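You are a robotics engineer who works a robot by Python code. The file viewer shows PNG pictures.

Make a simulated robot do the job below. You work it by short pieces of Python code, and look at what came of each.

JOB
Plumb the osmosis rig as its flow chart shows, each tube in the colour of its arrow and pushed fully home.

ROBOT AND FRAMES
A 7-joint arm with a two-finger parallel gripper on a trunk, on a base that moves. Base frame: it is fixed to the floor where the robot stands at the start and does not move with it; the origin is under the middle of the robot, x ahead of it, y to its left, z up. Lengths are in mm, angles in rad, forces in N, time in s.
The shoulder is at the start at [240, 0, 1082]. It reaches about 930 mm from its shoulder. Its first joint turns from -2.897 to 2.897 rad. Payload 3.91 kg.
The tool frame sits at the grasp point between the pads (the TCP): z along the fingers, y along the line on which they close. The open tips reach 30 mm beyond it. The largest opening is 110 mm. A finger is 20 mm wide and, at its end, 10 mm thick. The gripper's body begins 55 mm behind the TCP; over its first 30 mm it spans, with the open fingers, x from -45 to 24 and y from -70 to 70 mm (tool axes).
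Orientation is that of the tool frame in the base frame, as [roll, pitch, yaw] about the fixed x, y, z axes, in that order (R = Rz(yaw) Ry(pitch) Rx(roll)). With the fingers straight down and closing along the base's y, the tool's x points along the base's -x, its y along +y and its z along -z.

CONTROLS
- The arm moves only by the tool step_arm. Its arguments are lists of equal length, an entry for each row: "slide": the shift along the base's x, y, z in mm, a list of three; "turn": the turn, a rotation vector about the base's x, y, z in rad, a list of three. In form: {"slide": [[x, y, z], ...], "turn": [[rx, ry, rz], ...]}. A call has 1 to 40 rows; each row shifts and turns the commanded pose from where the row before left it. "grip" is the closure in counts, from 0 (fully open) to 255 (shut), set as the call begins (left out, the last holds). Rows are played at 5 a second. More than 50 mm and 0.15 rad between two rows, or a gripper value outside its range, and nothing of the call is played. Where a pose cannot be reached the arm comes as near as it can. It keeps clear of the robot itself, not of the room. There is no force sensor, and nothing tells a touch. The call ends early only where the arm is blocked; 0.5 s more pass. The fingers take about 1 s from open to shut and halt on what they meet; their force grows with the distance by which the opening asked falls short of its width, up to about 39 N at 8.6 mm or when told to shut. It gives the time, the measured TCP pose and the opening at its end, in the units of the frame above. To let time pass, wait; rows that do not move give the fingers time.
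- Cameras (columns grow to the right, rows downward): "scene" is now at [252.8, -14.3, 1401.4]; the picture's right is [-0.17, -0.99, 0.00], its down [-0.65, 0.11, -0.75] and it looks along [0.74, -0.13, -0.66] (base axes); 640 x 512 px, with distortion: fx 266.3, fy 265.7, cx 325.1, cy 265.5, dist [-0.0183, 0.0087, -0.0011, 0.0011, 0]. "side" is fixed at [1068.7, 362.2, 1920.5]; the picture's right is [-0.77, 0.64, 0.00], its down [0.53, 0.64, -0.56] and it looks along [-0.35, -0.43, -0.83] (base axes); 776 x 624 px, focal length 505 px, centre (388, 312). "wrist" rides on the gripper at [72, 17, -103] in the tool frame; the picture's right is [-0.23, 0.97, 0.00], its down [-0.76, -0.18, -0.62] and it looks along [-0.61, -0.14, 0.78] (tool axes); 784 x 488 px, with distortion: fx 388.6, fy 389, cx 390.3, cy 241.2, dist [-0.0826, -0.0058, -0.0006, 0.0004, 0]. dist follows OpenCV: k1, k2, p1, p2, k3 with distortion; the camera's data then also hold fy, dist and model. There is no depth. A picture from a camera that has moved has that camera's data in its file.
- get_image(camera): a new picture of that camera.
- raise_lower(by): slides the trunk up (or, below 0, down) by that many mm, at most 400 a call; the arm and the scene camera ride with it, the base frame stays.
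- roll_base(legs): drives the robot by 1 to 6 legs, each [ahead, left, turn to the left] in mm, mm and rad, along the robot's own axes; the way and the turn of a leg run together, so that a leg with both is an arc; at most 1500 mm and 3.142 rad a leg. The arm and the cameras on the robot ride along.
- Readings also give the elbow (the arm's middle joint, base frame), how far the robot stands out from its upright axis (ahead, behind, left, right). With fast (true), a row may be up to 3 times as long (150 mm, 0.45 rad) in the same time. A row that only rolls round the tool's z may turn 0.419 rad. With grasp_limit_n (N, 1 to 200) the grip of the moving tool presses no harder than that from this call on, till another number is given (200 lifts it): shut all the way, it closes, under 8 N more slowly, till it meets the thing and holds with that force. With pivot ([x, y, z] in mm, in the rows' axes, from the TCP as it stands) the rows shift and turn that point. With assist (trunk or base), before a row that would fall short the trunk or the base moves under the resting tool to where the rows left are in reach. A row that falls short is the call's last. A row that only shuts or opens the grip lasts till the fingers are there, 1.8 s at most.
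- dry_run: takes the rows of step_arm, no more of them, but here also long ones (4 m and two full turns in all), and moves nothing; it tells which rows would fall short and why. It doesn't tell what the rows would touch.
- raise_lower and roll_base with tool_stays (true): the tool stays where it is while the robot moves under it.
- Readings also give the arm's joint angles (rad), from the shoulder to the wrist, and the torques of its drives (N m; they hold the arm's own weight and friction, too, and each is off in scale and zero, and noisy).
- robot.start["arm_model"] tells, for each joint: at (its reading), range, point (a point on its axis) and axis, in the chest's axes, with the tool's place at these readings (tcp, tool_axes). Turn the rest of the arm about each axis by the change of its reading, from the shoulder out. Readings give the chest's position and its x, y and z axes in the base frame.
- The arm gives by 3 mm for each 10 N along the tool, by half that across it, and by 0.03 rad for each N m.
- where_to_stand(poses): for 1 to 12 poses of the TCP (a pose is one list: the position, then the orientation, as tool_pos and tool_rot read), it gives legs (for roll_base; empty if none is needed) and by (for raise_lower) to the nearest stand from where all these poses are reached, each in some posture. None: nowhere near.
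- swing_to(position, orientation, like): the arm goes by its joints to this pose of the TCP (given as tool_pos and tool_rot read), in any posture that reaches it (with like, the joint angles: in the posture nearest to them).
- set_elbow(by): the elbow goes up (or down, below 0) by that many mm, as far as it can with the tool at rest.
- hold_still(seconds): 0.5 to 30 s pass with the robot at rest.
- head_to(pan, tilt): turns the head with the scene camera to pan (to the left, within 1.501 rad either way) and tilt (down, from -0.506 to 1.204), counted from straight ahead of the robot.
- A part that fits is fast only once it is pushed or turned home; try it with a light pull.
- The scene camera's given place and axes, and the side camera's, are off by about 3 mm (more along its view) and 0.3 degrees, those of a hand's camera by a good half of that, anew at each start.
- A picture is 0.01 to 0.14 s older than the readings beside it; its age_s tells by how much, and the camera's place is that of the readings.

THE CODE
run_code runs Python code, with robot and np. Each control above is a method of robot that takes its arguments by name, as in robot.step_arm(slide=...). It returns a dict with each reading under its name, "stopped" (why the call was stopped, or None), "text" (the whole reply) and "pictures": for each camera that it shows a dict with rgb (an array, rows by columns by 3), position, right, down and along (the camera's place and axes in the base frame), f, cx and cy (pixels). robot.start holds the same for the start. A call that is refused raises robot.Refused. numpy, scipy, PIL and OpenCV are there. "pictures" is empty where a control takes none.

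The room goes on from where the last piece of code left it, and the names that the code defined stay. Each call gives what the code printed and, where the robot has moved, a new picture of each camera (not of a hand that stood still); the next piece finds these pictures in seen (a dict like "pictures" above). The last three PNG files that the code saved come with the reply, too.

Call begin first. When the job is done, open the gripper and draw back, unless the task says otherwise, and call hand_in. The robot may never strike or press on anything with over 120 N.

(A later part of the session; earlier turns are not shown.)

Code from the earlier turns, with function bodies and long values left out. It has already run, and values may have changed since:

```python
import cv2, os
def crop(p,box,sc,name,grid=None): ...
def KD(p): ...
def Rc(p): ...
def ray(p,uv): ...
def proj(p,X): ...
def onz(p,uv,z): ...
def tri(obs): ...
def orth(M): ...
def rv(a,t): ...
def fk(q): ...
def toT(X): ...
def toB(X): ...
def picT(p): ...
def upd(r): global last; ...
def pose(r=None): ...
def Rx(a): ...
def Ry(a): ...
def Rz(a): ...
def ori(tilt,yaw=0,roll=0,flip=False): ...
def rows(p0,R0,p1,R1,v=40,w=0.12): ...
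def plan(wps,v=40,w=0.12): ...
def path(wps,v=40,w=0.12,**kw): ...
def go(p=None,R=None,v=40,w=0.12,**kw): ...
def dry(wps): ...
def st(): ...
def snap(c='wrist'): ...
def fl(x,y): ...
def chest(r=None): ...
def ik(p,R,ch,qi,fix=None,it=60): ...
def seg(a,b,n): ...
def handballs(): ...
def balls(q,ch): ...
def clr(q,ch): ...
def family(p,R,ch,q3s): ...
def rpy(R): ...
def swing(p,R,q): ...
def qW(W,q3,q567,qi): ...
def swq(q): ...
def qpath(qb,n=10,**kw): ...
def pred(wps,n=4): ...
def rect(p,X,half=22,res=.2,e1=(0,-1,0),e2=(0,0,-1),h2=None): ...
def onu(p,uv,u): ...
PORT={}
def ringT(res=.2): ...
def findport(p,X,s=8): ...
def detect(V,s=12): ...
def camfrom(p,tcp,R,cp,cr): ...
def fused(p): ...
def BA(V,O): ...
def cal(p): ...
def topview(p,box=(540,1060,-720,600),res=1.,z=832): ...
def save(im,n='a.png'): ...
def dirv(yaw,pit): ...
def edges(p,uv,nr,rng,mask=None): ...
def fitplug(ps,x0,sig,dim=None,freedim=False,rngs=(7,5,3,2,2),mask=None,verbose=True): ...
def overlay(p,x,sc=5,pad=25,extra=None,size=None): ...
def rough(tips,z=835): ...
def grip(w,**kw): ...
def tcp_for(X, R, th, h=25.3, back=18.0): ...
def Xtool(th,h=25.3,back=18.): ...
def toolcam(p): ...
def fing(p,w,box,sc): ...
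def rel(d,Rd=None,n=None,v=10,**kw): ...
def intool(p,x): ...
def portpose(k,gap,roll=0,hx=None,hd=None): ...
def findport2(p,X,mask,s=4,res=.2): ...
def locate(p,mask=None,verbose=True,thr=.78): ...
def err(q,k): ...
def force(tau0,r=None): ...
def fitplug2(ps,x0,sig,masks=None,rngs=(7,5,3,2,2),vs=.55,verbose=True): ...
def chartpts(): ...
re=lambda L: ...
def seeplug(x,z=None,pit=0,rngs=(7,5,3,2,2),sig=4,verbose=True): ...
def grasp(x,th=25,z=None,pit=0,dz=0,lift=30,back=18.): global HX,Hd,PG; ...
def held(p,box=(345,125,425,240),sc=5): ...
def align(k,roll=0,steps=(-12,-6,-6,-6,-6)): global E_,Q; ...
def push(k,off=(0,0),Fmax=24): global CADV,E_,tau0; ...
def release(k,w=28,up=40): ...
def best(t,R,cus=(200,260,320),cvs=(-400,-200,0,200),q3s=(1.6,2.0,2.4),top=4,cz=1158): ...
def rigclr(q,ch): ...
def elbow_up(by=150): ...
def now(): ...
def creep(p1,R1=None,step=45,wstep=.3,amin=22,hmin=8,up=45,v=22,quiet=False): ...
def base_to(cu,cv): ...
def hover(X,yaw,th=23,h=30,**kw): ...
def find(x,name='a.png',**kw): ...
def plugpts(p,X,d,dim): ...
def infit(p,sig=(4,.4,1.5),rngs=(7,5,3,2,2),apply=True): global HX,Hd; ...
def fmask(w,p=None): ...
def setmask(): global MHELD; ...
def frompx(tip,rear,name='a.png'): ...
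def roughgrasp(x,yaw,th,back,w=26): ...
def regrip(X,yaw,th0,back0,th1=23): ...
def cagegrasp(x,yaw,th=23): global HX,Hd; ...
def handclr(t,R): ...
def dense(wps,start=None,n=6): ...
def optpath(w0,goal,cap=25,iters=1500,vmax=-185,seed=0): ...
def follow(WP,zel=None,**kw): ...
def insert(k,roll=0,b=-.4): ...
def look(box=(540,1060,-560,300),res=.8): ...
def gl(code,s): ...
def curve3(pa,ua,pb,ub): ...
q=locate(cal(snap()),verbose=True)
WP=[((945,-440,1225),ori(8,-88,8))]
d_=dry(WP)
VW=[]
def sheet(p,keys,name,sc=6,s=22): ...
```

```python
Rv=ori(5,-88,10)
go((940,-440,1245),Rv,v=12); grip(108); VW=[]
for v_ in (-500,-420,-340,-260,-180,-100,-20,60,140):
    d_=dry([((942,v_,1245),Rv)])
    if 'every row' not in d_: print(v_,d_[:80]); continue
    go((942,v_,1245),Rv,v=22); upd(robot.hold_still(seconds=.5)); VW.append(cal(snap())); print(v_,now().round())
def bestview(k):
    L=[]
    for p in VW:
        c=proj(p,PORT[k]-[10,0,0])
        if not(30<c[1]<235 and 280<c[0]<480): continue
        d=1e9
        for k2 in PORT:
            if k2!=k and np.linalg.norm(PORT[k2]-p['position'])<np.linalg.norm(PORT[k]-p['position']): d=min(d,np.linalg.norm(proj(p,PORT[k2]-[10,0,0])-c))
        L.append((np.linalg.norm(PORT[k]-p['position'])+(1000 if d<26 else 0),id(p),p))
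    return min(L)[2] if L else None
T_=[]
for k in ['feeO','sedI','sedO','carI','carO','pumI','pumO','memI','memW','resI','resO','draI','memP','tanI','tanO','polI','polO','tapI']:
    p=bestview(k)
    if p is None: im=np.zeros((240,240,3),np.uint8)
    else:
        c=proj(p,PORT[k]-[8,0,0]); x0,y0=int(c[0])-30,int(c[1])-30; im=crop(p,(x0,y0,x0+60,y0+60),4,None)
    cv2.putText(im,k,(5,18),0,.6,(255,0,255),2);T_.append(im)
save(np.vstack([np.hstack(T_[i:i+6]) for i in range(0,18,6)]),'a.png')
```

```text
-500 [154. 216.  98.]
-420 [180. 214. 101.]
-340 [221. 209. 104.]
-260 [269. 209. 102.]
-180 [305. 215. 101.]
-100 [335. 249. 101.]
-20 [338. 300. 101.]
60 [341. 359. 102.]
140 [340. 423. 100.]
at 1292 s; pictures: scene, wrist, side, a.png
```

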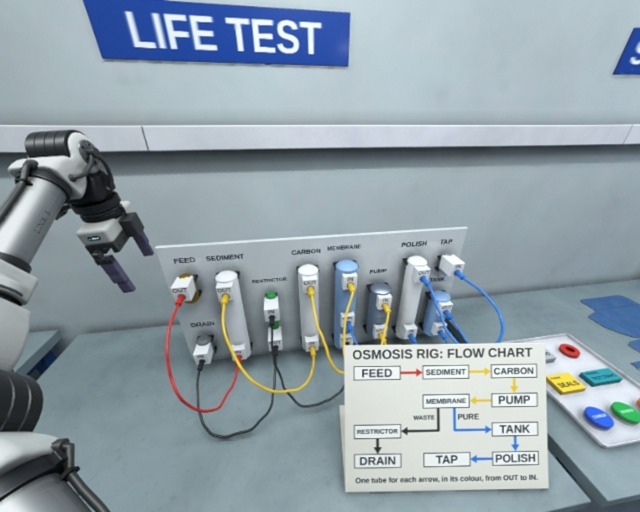

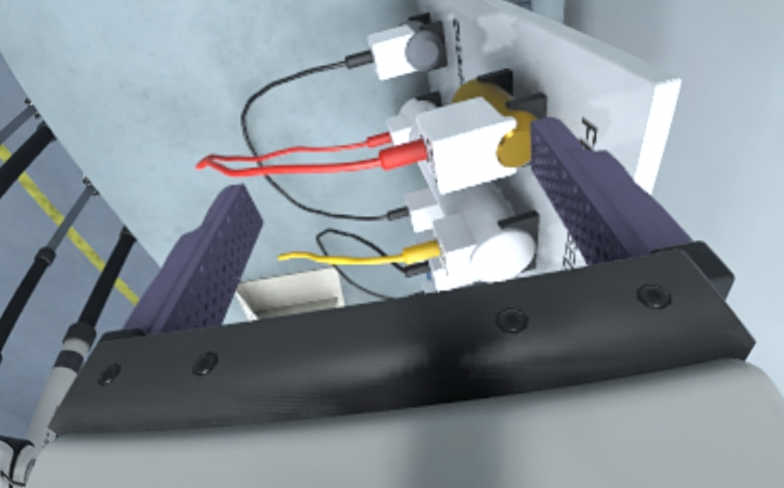

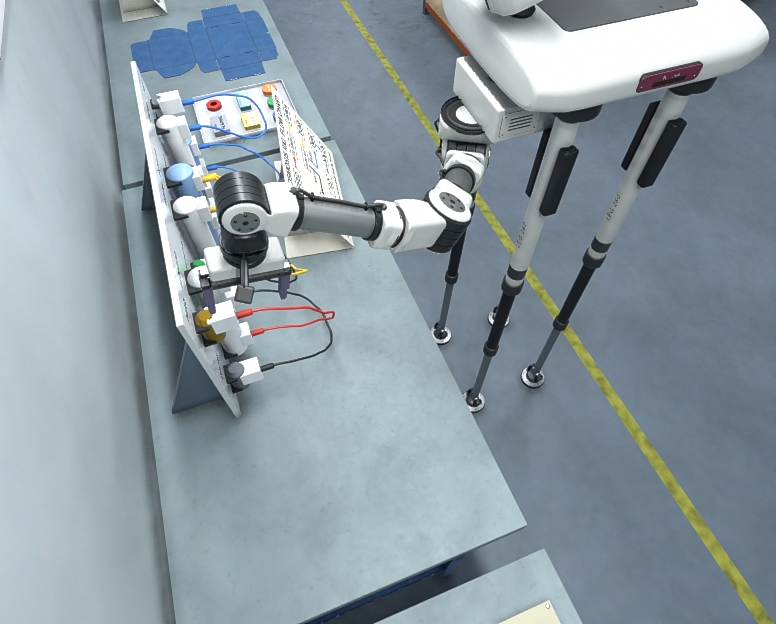

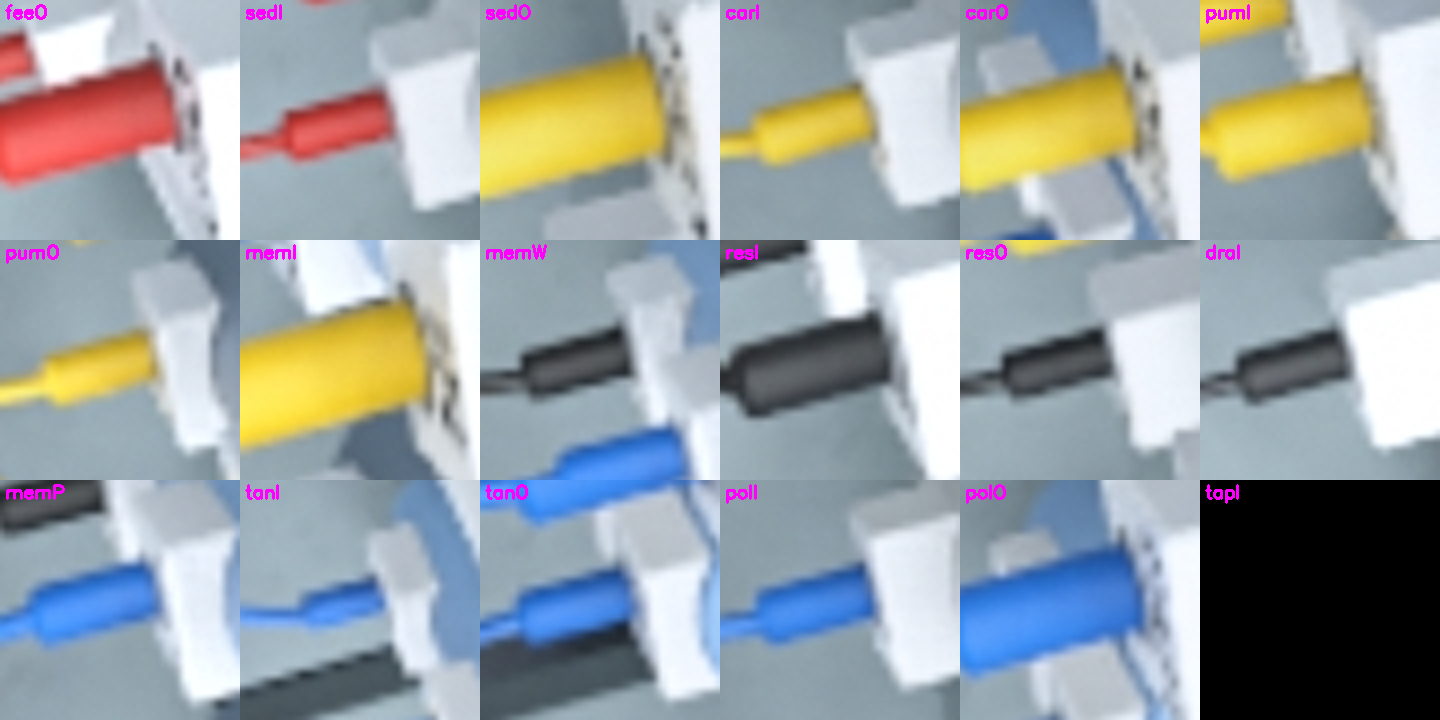

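```python
print(proj(VW[0],PORT['tapI'])); save(crop(VW[0],(180,0,580,300),3,None),'a.png')
path([((860,160,1290),ori(10,-70,0)),((760,200,1290),ori(15,-40,0))],v=25)
base_to(150,-150); upd(robot.hold_still(seconds=3))
a,sd=snap('scene'),snap('side'); save(crop(a,(170,190,530,430),4,None),'b.png'); save(crop(sd,(120,50,400,420),3,None),'c.png'); st()
```

```text
[441.087 238.072]
t 1295.5 tcp [ 616.4  195.8 1290.3] z [ 0.202 -0.165 -0.965] y [0.64  0.769 0.003] w 107.7 
 q [-1.614, 1.95, 1.096, 1.361, -2.079, -1.885, 0.681] elbow [ 271.  179. 1299.] chest [ 150. -151. 1152.]
t 1298.5 tcp [ 616.6  195.7 1289.9] z [ 0.202 -0.166 -0.965] y [0.64  0.769 0.002] w 107.7 
 q [-1.616, 1.95, 1.096, 1.361, -2.079, -1.885, 0.681] elbow [ 269.  178. 1301.] chest [ 150. -151. 1152.]
at 1299 s; pictures: scene, wrist, side, a.png, b.png, c.png
```

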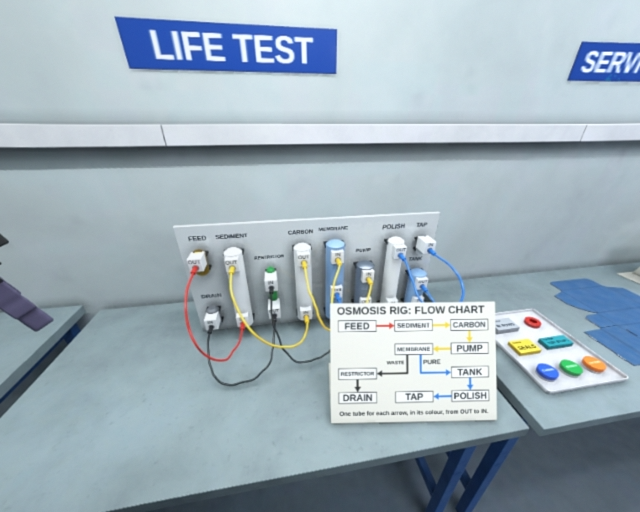

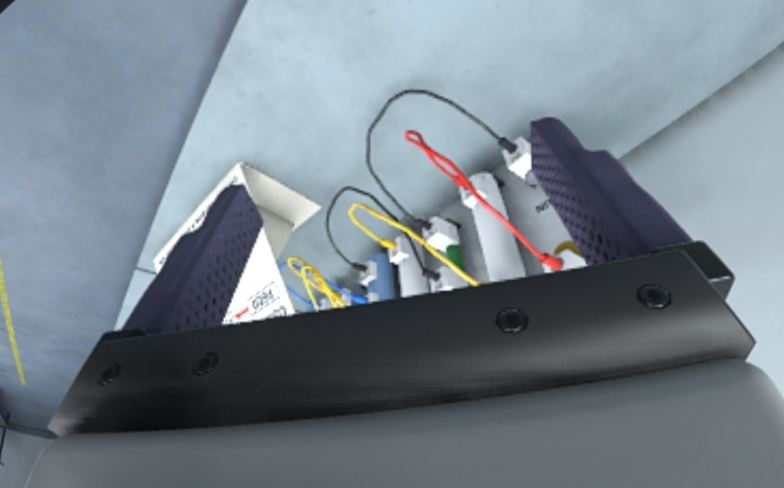

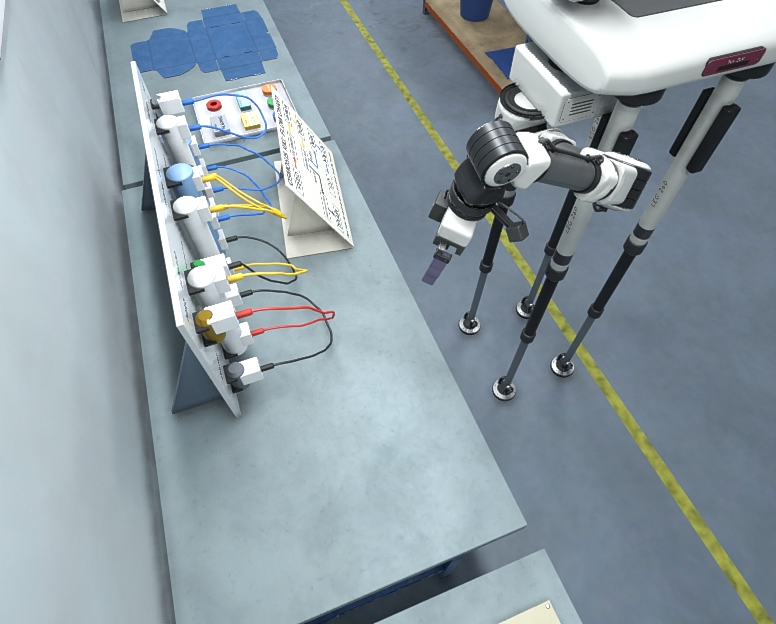

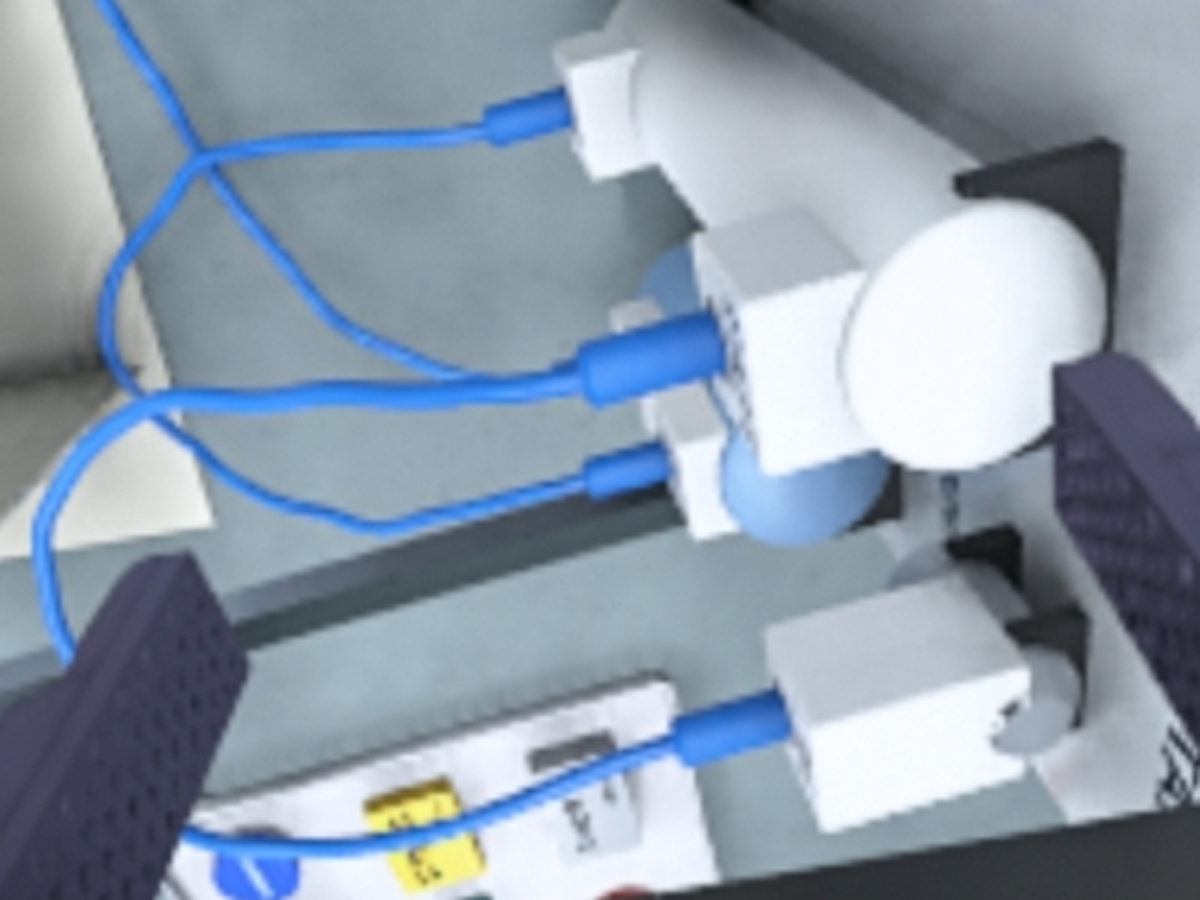

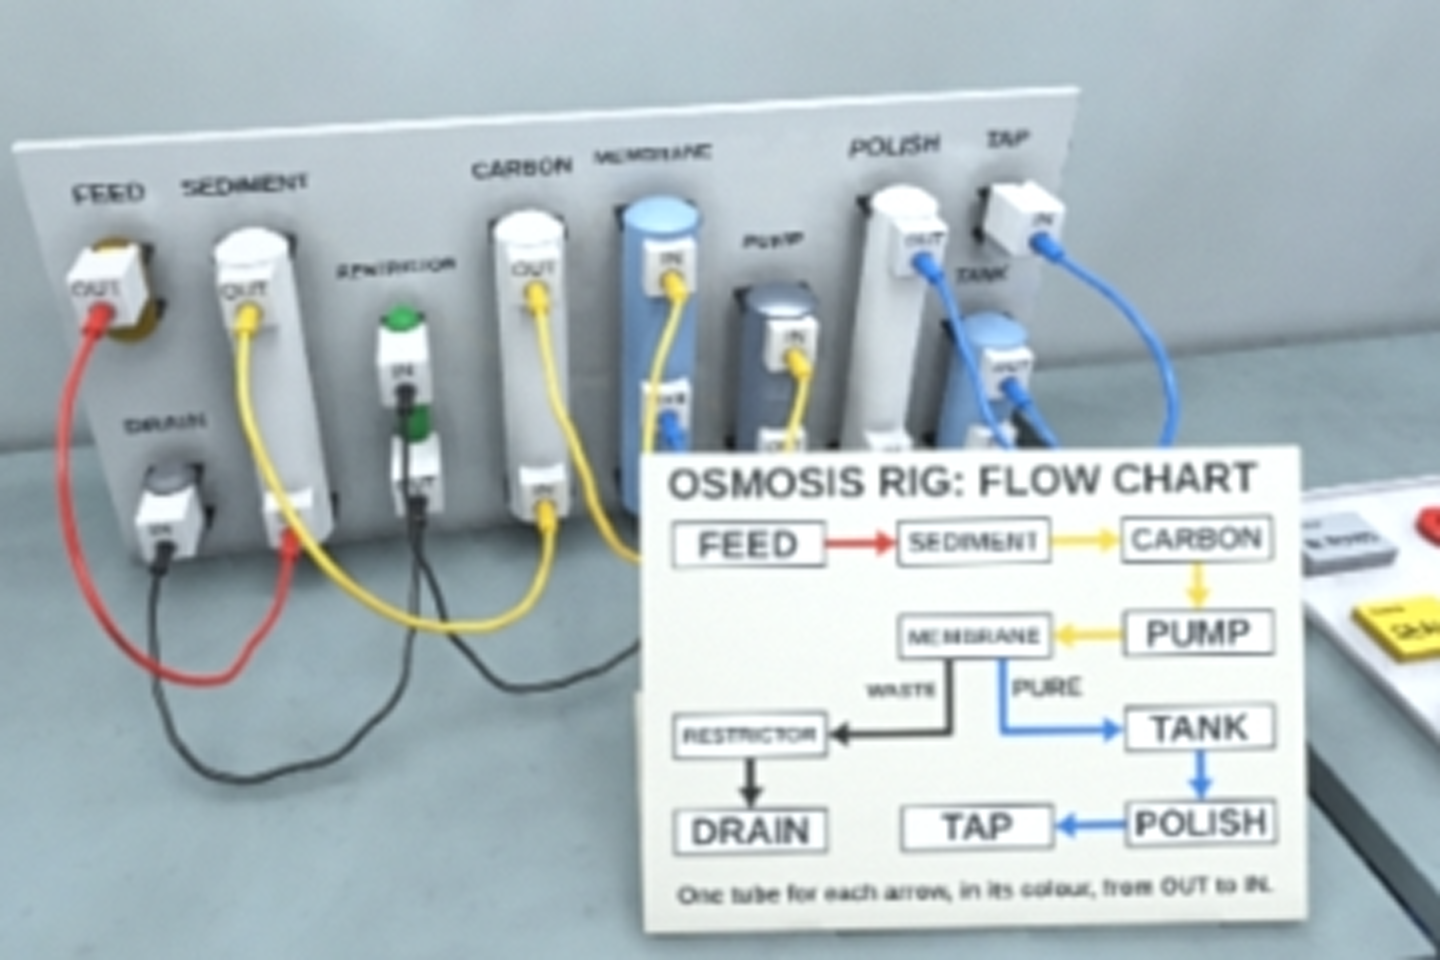

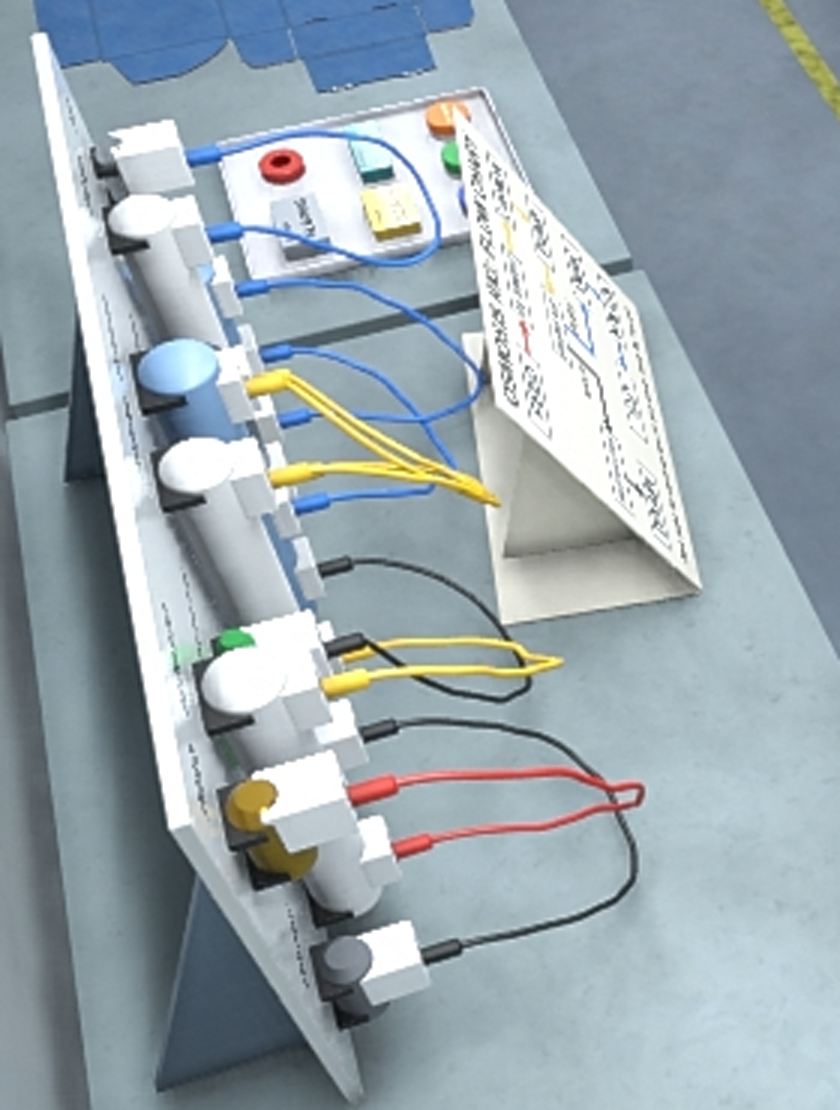

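Request:
hand_in()

```text
Handed in.
```

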